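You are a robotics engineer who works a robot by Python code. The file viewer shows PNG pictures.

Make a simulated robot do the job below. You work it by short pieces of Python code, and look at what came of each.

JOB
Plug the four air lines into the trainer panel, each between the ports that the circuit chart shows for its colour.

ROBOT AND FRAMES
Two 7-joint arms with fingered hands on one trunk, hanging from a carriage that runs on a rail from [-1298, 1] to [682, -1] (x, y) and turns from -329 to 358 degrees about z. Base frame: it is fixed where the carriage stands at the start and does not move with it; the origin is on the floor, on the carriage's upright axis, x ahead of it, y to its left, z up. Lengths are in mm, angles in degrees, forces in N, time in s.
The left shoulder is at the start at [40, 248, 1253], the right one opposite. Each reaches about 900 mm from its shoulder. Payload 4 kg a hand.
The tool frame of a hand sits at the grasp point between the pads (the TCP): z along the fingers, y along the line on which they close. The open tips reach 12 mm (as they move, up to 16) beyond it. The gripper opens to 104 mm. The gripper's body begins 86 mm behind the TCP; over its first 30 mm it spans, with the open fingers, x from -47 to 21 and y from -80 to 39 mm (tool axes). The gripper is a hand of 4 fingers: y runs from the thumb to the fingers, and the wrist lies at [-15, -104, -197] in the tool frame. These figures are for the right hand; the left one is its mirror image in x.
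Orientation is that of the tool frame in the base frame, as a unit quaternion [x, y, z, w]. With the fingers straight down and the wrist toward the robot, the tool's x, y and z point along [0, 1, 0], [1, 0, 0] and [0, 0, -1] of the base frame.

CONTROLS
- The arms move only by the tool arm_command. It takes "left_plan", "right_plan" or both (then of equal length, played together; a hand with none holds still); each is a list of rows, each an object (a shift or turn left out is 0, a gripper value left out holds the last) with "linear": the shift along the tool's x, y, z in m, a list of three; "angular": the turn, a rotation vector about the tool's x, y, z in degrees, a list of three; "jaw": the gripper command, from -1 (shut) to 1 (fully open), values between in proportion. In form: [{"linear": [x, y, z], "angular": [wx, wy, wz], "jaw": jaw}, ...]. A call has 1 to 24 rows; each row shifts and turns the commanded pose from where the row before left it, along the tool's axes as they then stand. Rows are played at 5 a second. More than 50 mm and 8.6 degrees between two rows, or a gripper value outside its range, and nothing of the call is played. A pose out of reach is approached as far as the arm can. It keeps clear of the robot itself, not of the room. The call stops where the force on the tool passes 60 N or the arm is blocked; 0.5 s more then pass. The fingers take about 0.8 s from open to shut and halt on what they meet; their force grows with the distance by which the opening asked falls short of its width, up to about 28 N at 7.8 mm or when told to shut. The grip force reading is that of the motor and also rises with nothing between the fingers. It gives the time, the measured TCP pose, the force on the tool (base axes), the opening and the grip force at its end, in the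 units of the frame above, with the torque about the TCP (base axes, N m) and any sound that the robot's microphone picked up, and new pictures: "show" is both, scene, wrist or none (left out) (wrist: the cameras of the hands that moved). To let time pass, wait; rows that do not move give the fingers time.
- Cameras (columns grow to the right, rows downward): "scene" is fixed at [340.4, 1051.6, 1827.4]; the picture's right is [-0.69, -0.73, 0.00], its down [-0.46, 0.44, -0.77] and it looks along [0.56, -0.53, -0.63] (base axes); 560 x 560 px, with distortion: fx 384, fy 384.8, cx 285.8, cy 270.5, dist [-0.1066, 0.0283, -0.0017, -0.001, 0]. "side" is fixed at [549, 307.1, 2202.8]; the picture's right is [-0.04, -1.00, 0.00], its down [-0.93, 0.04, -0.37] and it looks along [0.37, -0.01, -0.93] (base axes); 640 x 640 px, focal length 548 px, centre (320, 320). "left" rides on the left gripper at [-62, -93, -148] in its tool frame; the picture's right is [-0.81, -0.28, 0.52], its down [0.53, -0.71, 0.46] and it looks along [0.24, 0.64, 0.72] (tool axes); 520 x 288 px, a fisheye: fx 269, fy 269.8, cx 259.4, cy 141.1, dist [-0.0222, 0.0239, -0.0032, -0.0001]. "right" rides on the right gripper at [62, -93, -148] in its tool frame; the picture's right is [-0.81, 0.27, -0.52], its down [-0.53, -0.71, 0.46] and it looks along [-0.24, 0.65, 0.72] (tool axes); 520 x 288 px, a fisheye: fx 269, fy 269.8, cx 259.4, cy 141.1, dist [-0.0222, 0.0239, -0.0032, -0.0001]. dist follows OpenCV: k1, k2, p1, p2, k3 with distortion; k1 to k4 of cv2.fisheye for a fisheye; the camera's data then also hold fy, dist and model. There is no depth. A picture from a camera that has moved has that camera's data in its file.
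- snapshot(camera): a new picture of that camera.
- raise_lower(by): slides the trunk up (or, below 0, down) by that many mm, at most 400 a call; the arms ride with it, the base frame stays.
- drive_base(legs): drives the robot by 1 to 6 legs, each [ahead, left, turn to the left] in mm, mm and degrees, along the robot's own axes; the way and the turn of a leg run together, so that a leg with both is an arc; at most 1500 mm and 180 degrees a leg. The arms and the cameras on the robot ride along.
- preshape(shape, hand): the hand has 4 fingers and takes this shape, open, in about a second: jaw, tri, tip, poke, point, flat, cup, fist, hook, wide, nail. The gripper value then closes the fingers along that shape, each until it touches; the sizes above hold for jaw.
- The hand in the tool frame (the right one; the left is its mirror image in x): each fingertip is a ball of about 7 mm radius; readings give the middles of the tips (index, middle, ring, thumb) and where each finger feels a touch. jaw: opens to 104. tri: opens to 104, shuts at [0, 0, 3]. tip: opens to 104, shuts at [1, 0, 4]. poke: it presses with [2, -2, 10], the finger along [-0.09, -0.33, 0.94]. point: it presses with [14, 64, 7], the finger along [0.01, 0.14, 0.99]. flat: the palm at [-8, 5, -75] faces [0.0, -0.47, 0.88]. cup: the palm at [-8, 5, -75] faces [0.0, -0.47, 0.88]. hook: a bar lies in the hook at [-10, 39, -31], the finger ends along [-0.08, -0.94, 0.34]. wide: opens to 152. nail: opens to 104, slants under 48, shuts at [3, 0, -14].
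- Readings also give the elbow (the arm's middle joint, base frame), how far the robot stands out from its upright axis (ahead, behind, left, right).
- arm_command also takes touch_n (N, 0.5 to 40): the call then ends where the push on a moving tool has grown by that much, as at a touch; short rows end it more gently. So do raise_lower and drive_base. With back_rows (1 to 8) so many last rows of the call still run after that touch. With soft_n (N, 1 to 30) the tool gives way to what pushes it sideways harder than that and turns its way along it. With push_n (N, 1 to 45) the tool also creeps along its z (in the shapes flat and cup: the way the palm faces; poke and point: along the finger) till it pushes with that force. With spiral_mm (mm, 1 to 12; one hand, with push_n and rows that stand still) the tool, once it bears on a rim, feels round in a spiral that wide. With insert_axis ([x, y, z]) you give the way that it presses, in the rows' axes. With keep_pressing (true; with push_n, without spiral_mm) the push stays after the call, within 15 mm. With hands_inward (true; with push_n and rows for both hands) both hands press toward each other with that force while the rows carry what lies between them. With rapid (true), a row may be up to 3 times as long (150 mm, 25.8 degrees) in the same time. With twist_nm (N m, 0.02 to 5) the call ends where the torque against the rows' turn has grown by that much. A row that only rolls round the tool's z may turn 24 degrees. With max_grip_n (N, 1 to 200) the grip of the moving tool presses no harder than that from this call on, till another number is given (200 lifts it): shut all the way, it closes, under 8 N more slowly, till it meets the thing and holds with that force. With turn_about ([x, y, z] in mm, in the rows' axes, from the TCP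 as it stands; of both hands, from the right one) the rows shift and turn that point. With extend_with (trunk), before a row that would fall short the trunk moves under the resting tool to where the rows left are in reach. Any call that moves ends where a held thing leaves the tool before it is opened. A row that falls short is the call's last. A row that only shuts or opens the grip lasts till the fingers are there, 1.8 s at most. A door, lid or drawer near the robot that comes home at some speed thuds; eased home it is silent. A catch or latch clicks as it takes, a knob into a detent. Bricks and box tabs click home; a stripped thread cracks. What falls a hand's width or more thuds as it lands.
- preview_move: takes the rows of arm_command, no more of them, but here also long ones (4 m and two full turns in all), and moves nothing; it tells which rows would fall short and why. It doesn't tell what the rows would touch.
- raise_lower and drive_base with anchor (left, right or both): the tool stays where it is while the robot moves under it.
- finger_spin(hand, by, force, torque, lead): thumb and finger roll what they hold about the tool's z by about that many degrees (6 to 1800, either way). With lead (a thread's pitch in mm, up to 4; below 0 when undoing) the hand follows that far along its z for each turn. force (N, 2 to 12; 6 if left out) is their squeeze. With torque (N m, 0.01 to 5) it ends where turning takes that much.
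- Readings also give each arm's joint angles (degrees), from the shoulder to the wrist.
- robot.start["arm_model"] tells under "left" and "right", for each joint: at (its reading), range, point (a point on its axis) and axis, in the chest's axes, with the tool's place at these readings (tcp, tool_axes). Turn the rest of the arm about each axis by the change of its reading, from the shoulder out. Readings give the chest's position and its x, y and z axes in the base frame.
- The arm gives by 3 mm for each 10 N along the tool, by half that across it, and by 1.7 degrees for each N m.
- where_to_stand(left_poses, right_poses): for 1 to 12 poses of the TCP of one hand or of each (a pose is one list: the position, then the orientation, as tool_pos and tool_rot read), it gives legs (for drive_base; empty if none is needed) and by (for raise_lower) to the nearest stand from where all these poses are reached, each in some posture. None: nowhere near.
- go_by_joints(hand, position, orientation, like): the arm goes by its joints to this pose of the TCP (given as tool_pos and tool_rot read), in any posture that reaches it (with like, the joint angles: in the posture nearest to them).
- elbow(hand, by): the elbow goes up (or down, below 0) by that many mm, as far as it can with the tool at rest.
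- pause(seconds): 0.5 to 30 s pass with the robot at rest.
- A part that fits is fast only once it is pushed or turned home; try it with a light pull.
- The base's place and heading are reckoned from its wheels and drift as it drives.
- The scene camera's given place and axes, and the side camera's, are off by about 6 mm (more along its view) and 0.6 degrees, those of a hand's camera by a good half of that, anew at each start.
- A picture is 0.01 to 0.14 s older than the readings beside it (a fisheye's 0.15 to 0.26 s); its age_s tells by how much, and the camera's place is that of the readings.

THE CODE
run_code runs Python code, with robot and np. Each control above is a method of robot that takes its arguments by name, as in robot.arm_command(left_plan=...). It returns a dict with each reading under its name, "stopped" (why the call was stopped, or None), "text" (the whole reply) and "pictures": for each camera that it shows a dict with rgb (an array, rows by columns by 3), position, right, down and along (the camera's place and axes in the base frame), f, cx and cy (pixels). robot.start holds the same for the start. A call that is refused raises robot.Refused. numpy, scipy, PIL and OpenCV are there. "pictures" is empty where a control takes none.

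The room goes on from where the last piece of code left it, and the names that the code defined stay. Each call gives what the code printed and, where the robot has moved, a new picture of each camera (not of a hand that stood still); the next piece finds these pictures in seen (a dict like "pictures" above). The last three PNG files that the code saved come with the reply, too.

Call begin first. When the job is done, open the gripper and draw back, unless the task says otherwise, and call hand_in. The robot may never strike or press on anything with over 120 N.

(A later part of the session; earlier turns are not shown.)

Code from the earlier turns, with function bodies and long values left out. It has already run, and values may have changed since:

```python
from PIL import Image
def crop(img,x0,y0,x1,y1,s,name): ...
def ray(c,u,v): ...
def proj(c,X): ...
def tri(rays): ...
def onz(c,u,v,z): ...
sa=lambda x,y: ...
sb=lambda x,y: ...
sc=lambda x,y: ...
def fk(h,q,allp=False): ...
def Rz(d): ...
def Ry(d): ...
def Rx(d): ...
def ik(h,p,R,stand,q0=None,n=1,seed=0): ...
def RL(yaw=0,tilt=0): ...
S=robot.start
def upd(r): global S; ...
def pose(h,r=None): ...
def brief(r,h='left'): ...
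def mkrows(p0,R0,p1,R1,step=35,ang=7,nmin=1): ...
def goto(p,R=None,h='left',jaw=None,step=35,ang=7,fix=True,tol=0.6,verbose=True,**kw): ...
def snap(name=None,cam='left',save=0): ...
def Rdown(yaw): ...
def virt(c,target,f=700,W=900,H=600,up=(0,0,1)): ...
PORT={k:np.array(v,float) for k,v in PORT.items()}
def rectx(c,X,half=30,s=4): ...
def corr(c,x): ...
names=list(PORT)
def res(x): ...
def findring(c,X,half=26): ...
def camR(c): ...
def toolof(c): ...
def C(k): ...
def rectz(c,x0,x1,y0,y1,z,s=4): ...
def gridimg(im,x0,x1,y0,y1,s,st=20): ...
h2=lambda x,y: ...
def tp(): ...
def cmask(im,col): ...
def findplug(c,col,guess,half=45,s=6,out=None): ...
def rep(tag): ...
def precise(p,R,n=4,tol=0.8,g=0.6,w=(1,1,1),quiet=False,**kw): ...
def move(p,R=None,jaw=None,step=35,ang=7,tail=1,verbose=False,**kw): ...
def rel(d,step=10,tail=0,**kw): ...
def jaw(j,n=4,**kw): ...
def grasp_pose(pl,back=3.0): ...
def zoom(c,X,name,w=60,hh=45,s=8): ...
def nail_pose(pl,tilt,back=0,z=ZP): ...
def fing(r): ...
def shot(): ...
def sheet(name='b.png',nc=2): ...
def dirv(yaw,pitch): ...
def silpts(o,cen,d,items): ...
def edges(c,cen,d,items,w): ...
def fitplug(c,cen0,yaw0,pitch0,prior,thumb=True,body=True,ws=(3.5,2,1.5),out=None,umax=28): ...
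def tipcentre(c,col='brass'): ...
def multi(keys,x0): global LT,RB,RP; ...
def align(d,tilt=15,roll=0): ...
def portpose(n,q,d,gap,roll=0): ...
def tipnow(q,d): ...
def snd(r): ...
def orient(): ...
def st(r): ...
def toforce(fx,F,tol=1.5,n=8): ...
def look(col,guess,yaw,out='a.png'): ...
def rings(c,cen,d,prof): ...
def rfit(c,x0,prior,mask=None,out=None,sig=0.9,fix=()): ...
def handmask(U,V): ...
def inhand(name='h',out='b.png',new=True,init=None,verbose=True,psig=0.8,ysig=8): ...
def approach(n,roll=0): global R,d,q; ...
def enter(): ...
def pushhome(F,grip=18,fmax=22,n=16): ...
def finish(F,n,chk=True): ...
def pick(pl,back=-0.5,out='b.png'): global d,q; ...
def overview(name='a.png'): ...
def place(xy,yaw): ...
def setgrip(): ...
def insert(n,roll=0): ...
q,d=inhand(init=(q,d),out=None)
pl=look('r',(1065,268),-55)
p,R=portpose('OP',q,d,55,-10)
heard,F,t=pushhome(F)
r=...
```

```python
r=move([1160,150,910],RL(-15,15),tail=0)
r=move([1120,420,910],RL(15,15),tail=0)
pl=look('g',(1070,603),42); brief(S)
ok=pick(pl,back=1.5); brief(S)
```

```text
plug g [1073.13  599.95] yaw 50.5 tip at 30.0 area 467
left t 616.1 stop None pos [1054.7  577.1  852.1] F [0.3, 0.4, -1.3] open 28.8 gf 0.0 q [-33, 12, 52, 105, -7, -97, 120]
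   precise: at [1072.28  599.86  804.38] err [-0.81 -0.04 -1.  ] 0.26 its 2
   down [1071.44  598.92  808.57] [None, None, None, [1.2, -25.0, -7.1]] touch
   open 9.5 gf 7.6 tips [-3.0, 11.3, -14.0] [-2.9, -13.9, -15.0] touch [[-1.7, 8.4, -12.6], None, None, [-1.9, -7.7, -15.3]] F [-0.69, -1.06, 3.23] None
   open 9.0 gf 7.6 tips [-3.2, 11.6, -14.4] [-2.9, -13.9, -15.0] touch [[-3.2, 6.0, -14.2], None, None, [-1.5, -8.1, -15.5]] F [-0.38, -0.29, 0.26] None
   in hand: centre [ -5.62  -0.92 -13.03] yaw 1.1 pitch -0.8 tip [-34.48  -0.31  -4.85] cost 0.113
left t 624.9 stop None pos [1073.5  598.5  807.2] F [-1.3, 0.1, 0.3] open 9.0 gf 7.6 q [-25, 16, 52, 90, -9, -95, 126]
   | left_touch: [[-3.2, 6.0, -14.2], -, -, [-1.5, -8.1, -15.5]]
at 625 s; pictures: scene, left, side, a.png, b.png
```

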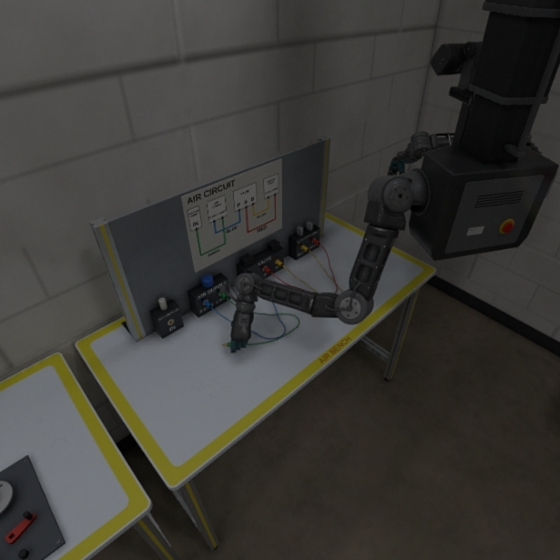

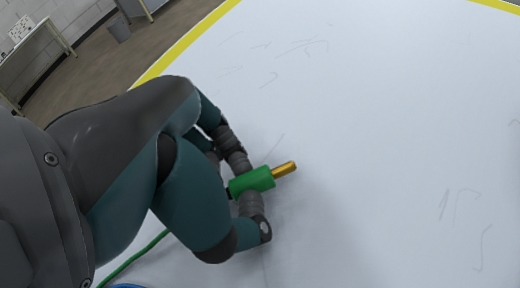

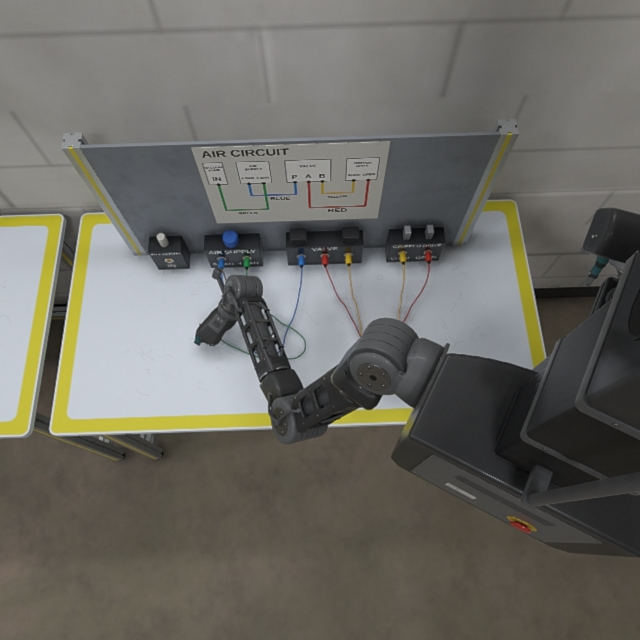

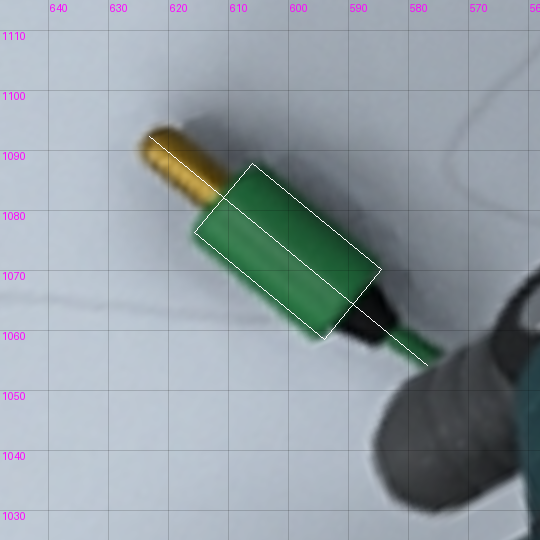

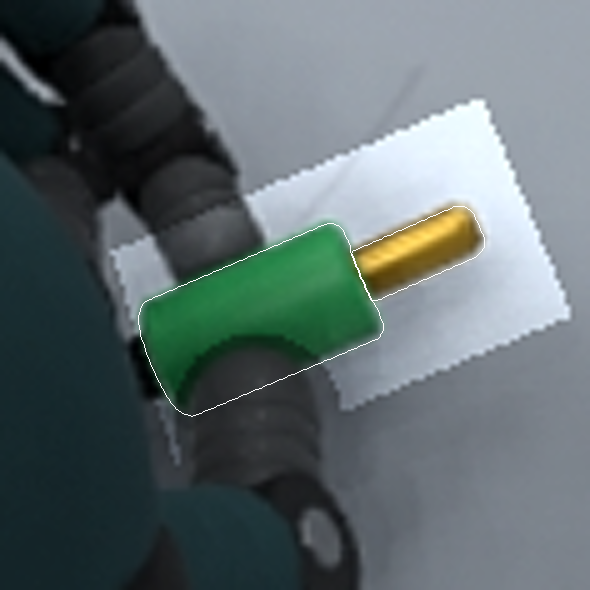

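```python
setgrip()
r=move([1075,620,870],RL(45,15),step=12,ang=4)
r=move([1100,700,880],RL(25,15),step=12,ang=4); fing(r)
p,R=portpose('IN',q,d,55); move(p+[0,0,5],R,step=12,ang=4,verbose=True)
approach('IN'); F,t=enter(); sheet('a.png',1); brief(S)
```

```text
open 9.0 gf 7.4 tips [-3.2, 11.6, -14.4] [-2.9, -13.9, -15.0] touch [[-2.8, 6.5, -14.2], None, None, [-1.4, -7.7, -15.1]] F [-0.2, -0.9, 0.0] None
left t 630.8 stop None pos [1186.3  708.   844.5] F [0.2, 0.3, 0.6] open 9.1 gf 7.5 q [-35, 34, 55, 72, 16, -54, 81]
   | left_touch: [[-2.8, 5.4, -14.3], -, -, [-2.3, -8.5, -14.5]]
   open 9.1 gf 7.5 tips [-3.3, 10.8, -13.6] [-2.9, -13.9, -15.0] touch [[-3.6, 7.1, -13.6], None, None, [-1.7, -8.9, -14.7]] F [-0.1, 0.1, -0.5] None
   in hand: centre [ -5.5   -1.11 -12.56] yaw 1.4 pitch -0.5 tip [-34.39  -0.36  -4.53] cost 0.132
   precise: at [1235.7   711.51  841.7 ] err [ 0.6   0.65 -0.13] 0.31 its 3
   tip (array([1267.58,  710.51,  855.33]), array([1.  , 0.01, 0.  ])) port [1272.   709.7  855.4]
  tip [1277.99  709.02  855.61] F [-0.9, 0.8, -1.6] open 9.1 gf 7.5 [] stopped in row 11 (left hand): the force on the tool changed by as much as was asked; the commanded pose now lies on the row's line, as far along as the tool got
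left t 637.4 stop stopped in row 11 (left hand): the force on the tool changed by as much as was asked; the commanded pose now lies on the row's line, as far along as the tool got pos [1244.6  710.   842. ] F [-0.9, 0.8, -1.6] open 9.1 gf 7.5 q [-24, 42, 49, 60, 13, -53, 81]
   | left_touch: [[-2.5, 5.9, -14.0], -, -, [-1.9, -7.6, -15.1]]
   | stopped in row 11 (left hand): the force on the tool changed by as much as was asked; the commanded pose now lies on the row's line, as far along as the tool got
at 637 s; pictures: scene, left, side, b.png, a.png
```

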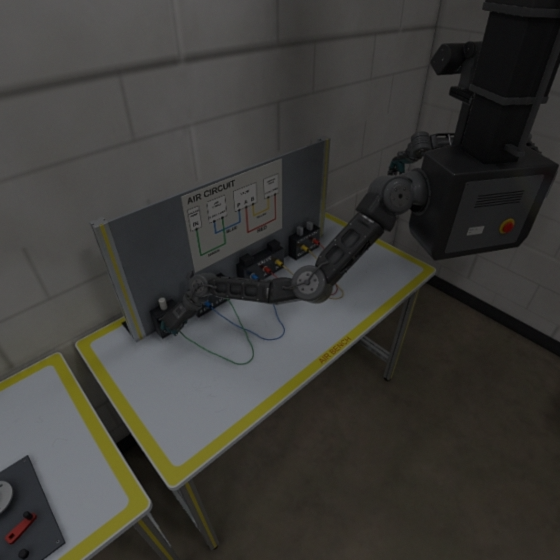

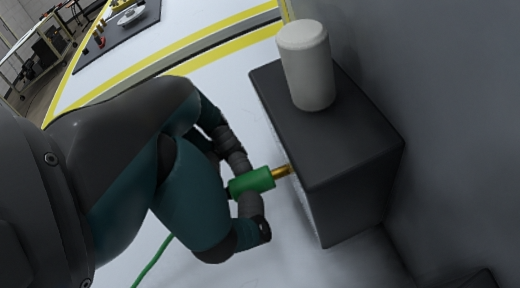

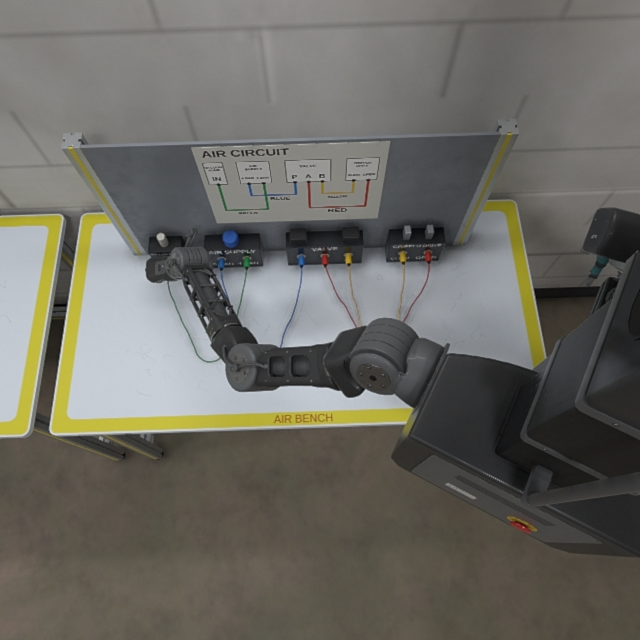

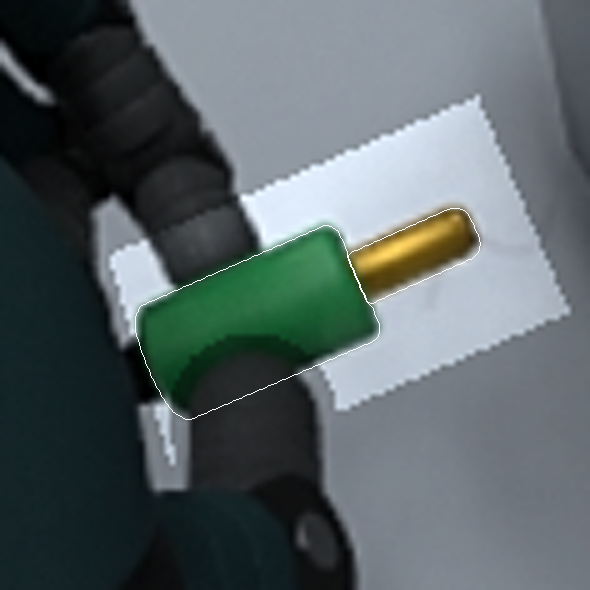

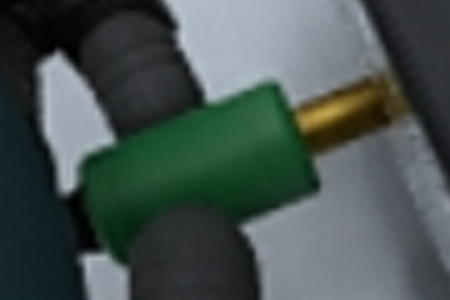

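```python
heard,F,t=pushhome(F); sheet('b.png',3)
if heard: print(finish(F,'IN'))
```

```text
tip [1277.72  709.51  855.49] F [-0.81, 0.52, -0.41] open 8.3 gf 18.0 [] 
  tip [1277.9   711.15  856.1 ] F [-3.26, 1.9, -0.9] open 8.1 gf 18.4 [] 
  tip [1278.49  712.08  853.93] F [-6.13, 0.71, 0.25] open 7.7 gf 17.4 [] 
  tip [1281.5   711.6   855.26] F [-6.72, 0.19, 0.17] open 7.6 gf 18.1 [] 
  tip [1282.64  711.74  854.26] F [-9.69, -0.01, 0.17] open 7.6 gf 17.2 [] 
  tip [1282.28  712.72  854.58] F [-13.26, -1.45, 0.78] open 7.7 gf 17.9 [] 
  tip [1283.88  710.24  855.42] F [-15.4, -1.75, 1.83] open 7.8 gf 17.6 [] 
  tip [1285.35  711.11  854.59] F [-16.0, -0.39, 1.57] open 7.8 gf 17.5 [] 
  tip [1287.41  710.95  854.93] F [-15.99, -0.2, 1.02] open 8.3 gf 18.1 [] 
  tip [1288.05  710.33  854.03] F [-17.44, -1.69, 1.55] open 8.5 gf 17.7 [] 
  tip [1290.14  710.51  854.38] F [-14.53, 0.54, -0.61] open 8.1 gf 18.2 ['heard: snap'] 
  tip [1291.07  711.14  854.99] F [-17.37, -0.56, 1.2] open 8.4 gf 18.1 [] 
  tip [1290.28  709.72  855.53] F [-9.55, 1.78, -3.14] open 7.9 gf 17.7 [] 
  tip [1289.44  709.62  855.85] F [-3.62, 0.88, -3.72] open 7.8 gf 18.0 [] 
  tip [1288.57  710.34  856.1 ] F [2.77, 2.55, -5.47] open 7.2 gf 18.2 [] 
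  tip [1289.35  709.58  857.12] F [4.31, 1.09, -4.8] open 6.8 gf 18.3 [] 
   PULL TEST True [ 4.31  1.09 -4.8 ] 1.7
  tip [1289.97  710.26  855.37] F [-2.0, -3.35, 0.76] open 7.4 gf 18.2 [] 
  tip [1290.18  709.49  855.06] F [-5.81, -0.48, 0.43] open 7.5 gf 18.0 [] 
  tip [1290.05  711.01  854.13] F [-1.8, 1.4, -1.54] open 7.7 gf 18.0 [] 
   jaw None 29.8 0.0 [[-1.6, 21.9, -13.8], [8.9, -4.2, -48.5], [25.1, -7.8, -55.0], [-2.5, -22.6, -14.9]] F [-0.69, 0.29, -0.34]
True
at 669 s; pictures: scene, left, side, b.png, a.png
```

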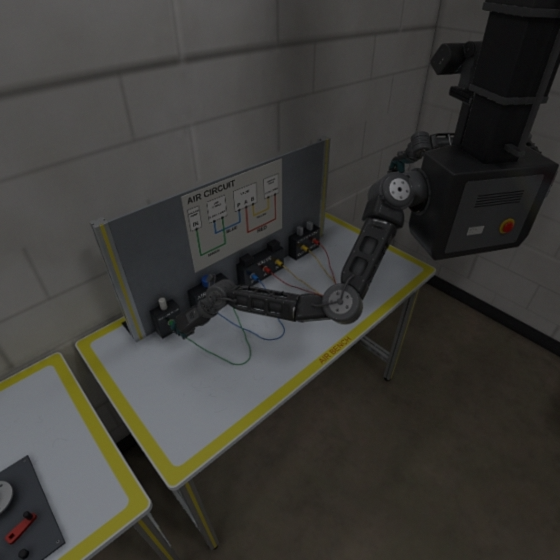

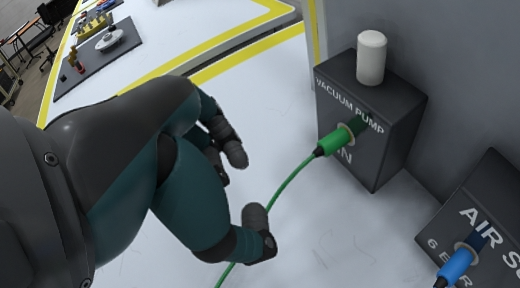

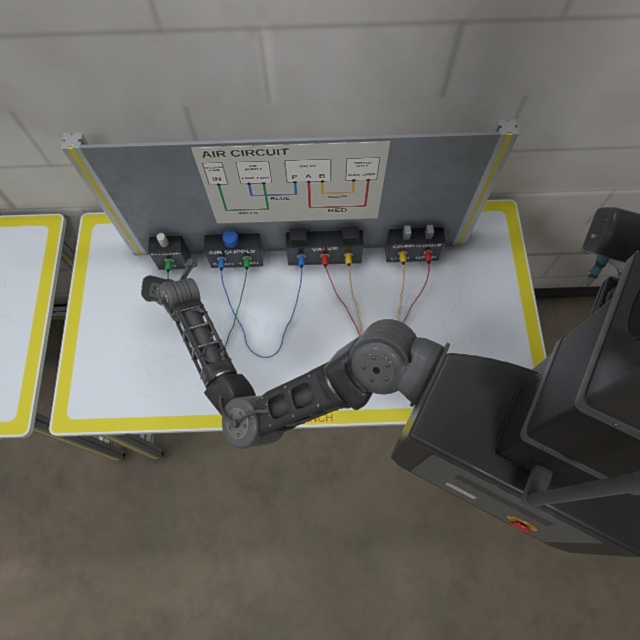

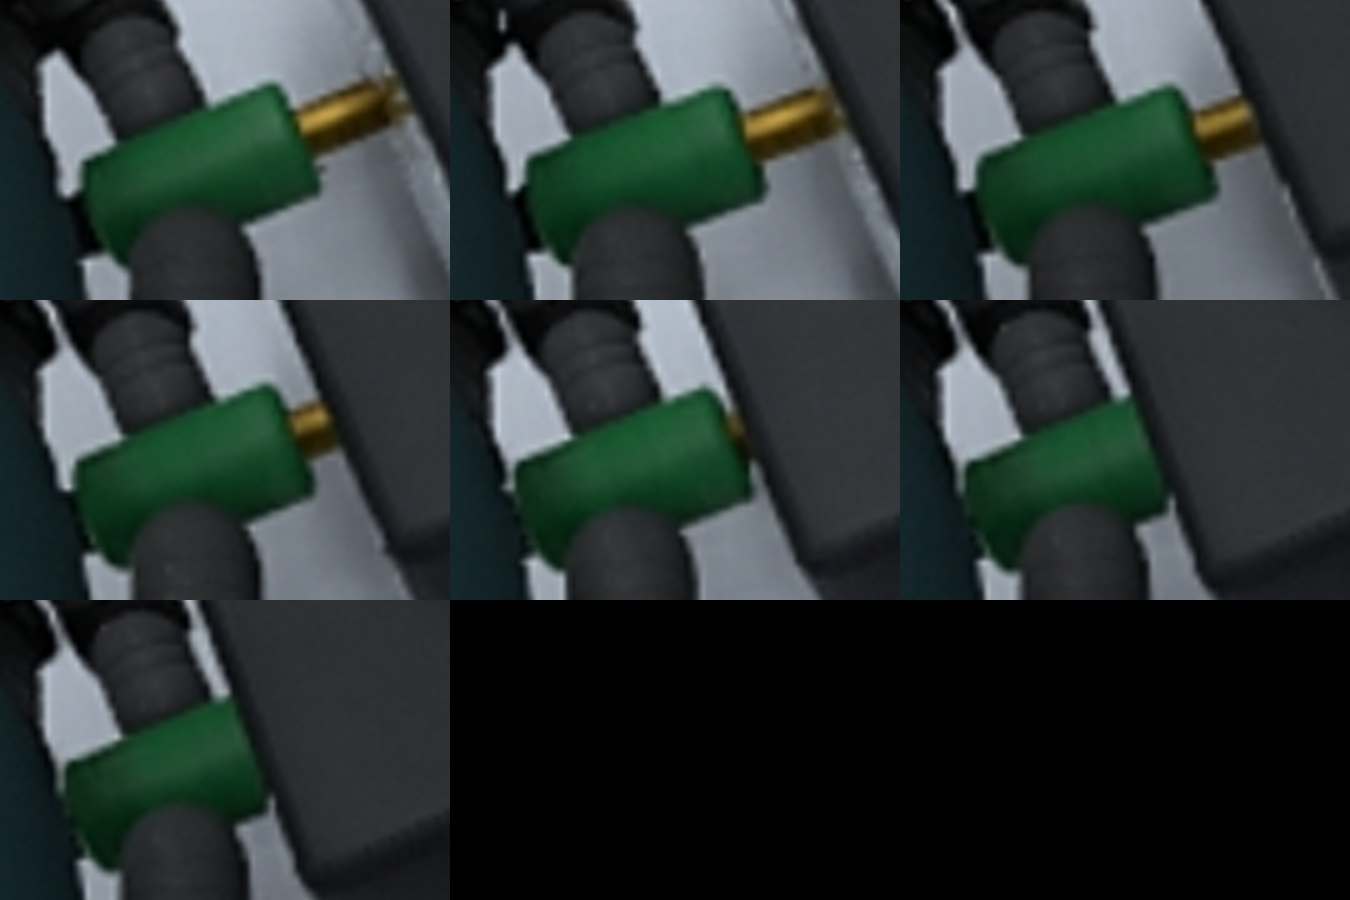

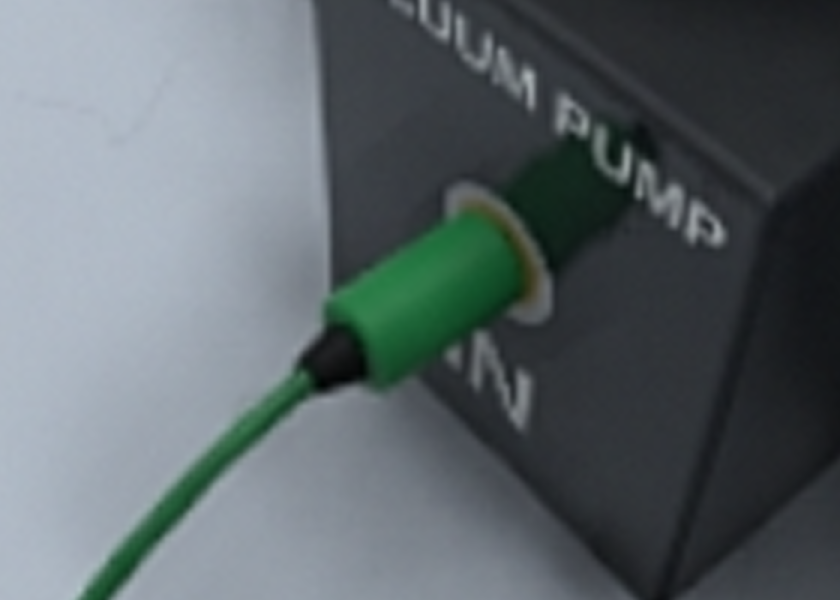

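```python
tiles=[]
for n in names:
    y=PORT[n][1]
    r=move([1195,y-5,905],Rx(-8 if y<150 else 0)@RL(-10,15))
    if r['stopped']: break
    snap('f'+n); c=C('f'+n)
    x,cs,im=rfit(c,np.r_[PORT[n]-[14,0,0],0,0],lambda x:np.array([(x[2]-855.4)/0.05,x[3]/0.1,x[4]/0.1]),mask=lambda U,V:(U>255)&(U<proj(c,PORT[n]-[6,0,0])[0]))
    print(n,'body front x',round(x[0]+14,1),'y',round(x[1],1))
    t_=virt(c,PORT[n]-[12,0,0],f=1000,W=340,H=260); tiles.append(np.clip(t_*1.3,0,255).astype(np.uint8))
Image.fromarray(np.vstack([np.hstack(tiles[:4]),np.hstack(tiles[4:])])).save('a.png')
```

```text
IN body front x 1271.2 y 710.9
6 body front x 1272.9 y 565.0
4 body front x 1271.7 y 496.0
P body front x 1272.3 y 343.9
A body front x 1272.3 y 280.1
B body front x 1271.7 y 214.9
CL body front x 1271.3 y 66.4
OP body front x 1271.0 y -4.8
at 679 s; pictures: scene, left, side, a.png
```

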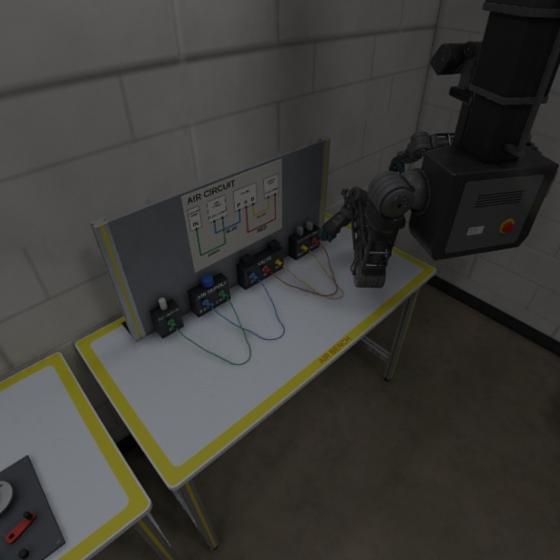

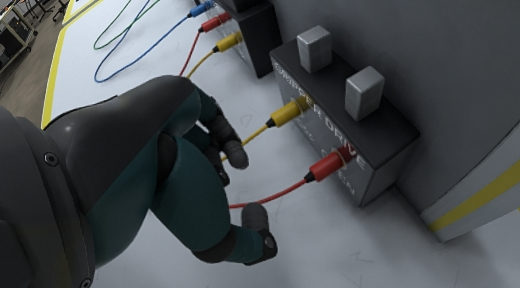

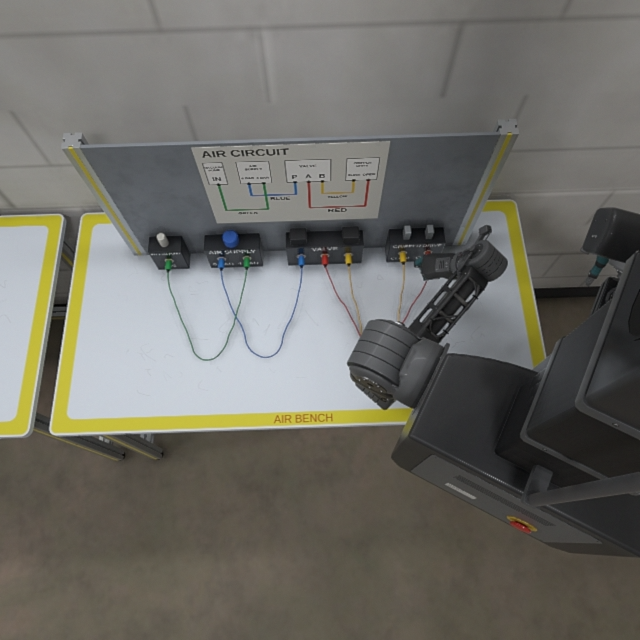

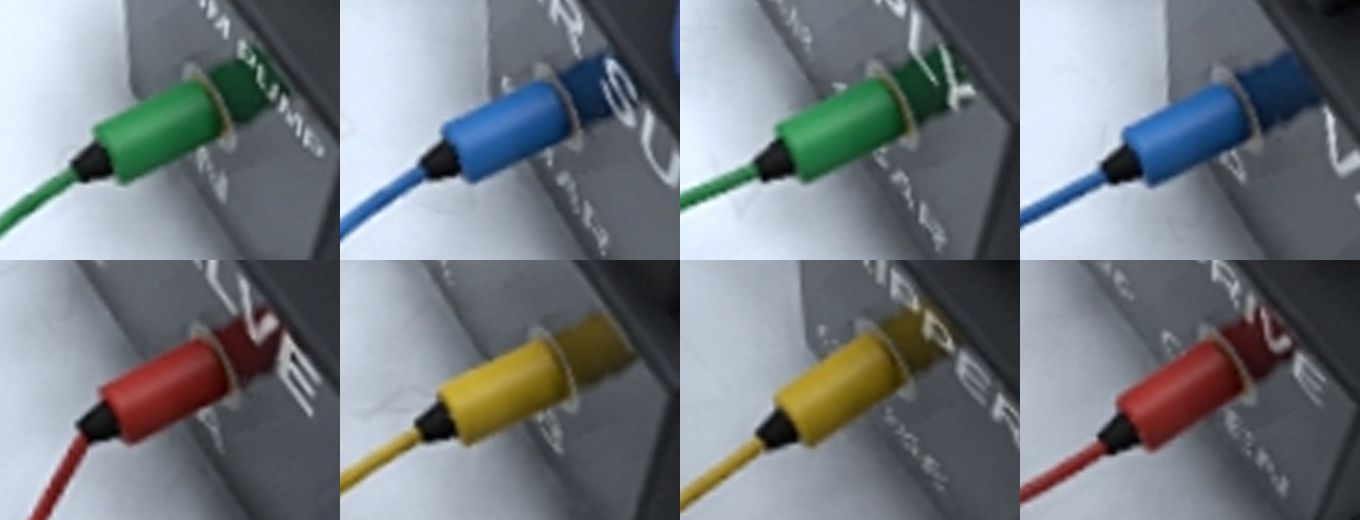

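```python
r=move([1160,250,950],RL(-30,15),verbose=True)
r=upd(robot.raise_lower(by=80))
r=upd(robot.preshape(shape='jaw',hand='left'))
r=upd(robot.arm_command(left_plan=[{'jaw':1},{}],max_grip_n=200))
r=upd(robot.drive_base(legs=[[0,0,30],[-600,0,0]])); brief(r); print(r['robot x, y, heading'],r['right_tool_pos'])
r=upd(robot.pause(seconds=3)); print(snd(r))
c=robot.snapshot(camera='side')['pictures']['side']; crop(c['rgb'],130,130,470,400,3.5,'a.png')
```

```text
left t 681.0 stop None pos [1159.1  250.9  948.5] F [-1.6, -0.7, 0.1] open 29.8 gf 0.0 q [-36, 21, 18, 140, -10, -94, 94]
left t 689.2 stop None pos [ 367.4  460.  1030.5] F [-0.7, 0.1, 0.5] open 96.6 gf 0.1 q [-36, 22, 18, 140, -10, -94, 94]
[66.4, 0.5, 0.0] [611.3, -65.1, 1179.5]
[]
at 693 s; pictures: scene, right, left, side, a.png
```

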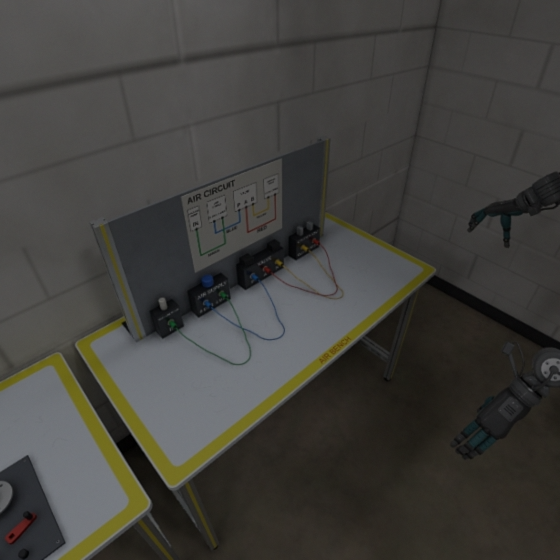

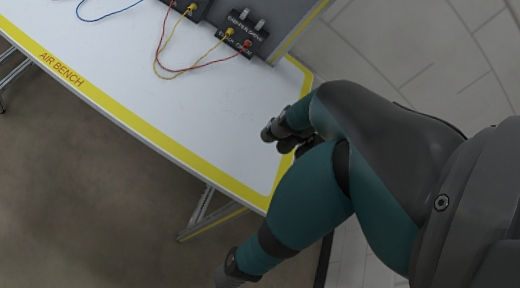

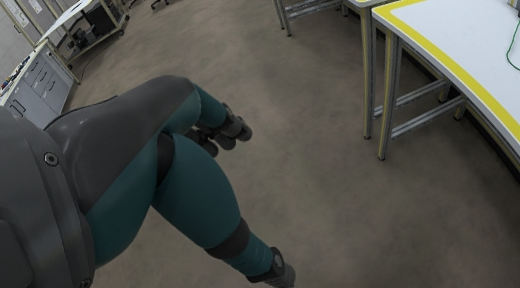

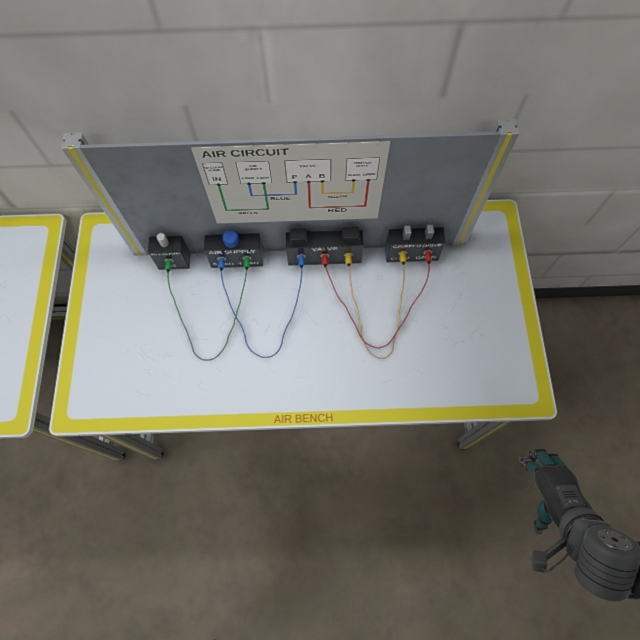

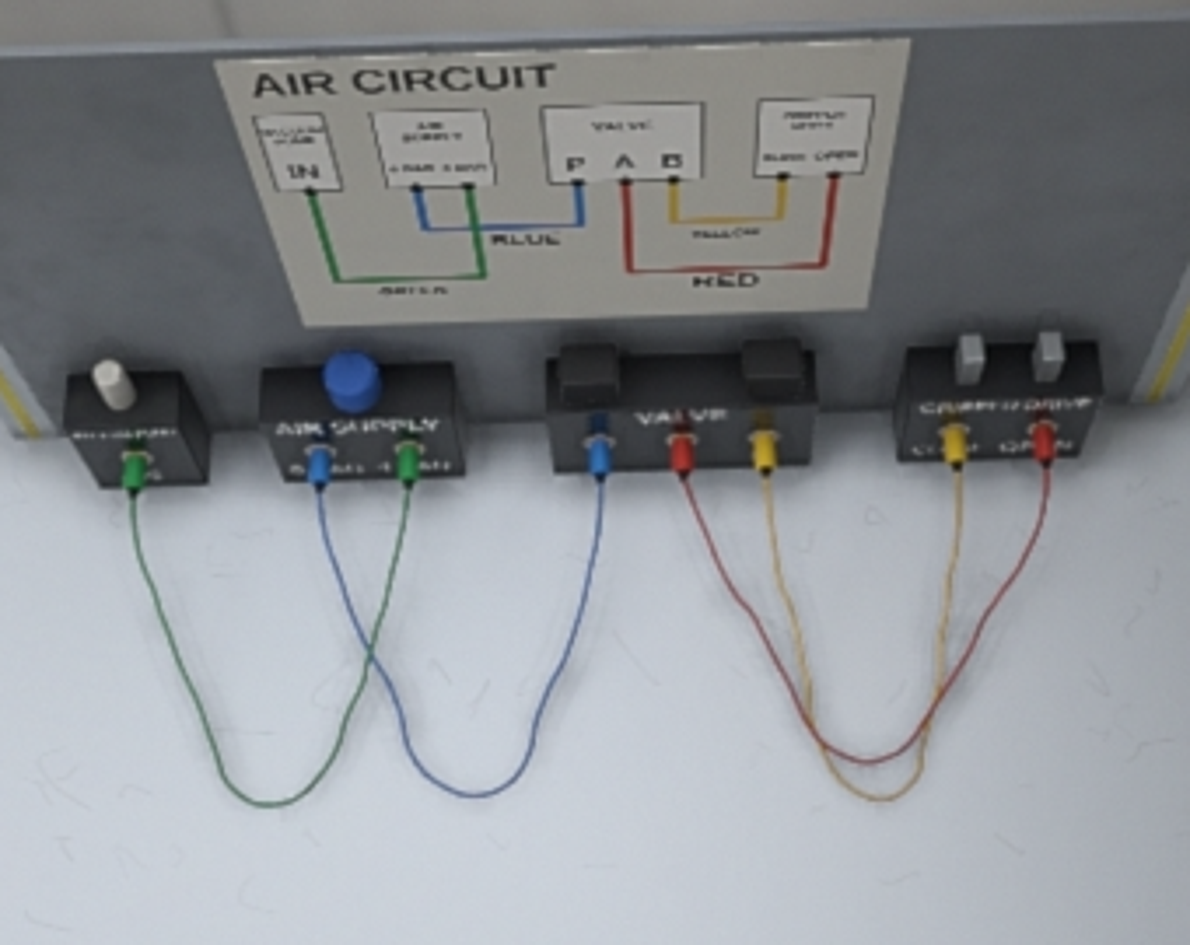

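Request:
hand_in()

```text
Handed in.
```

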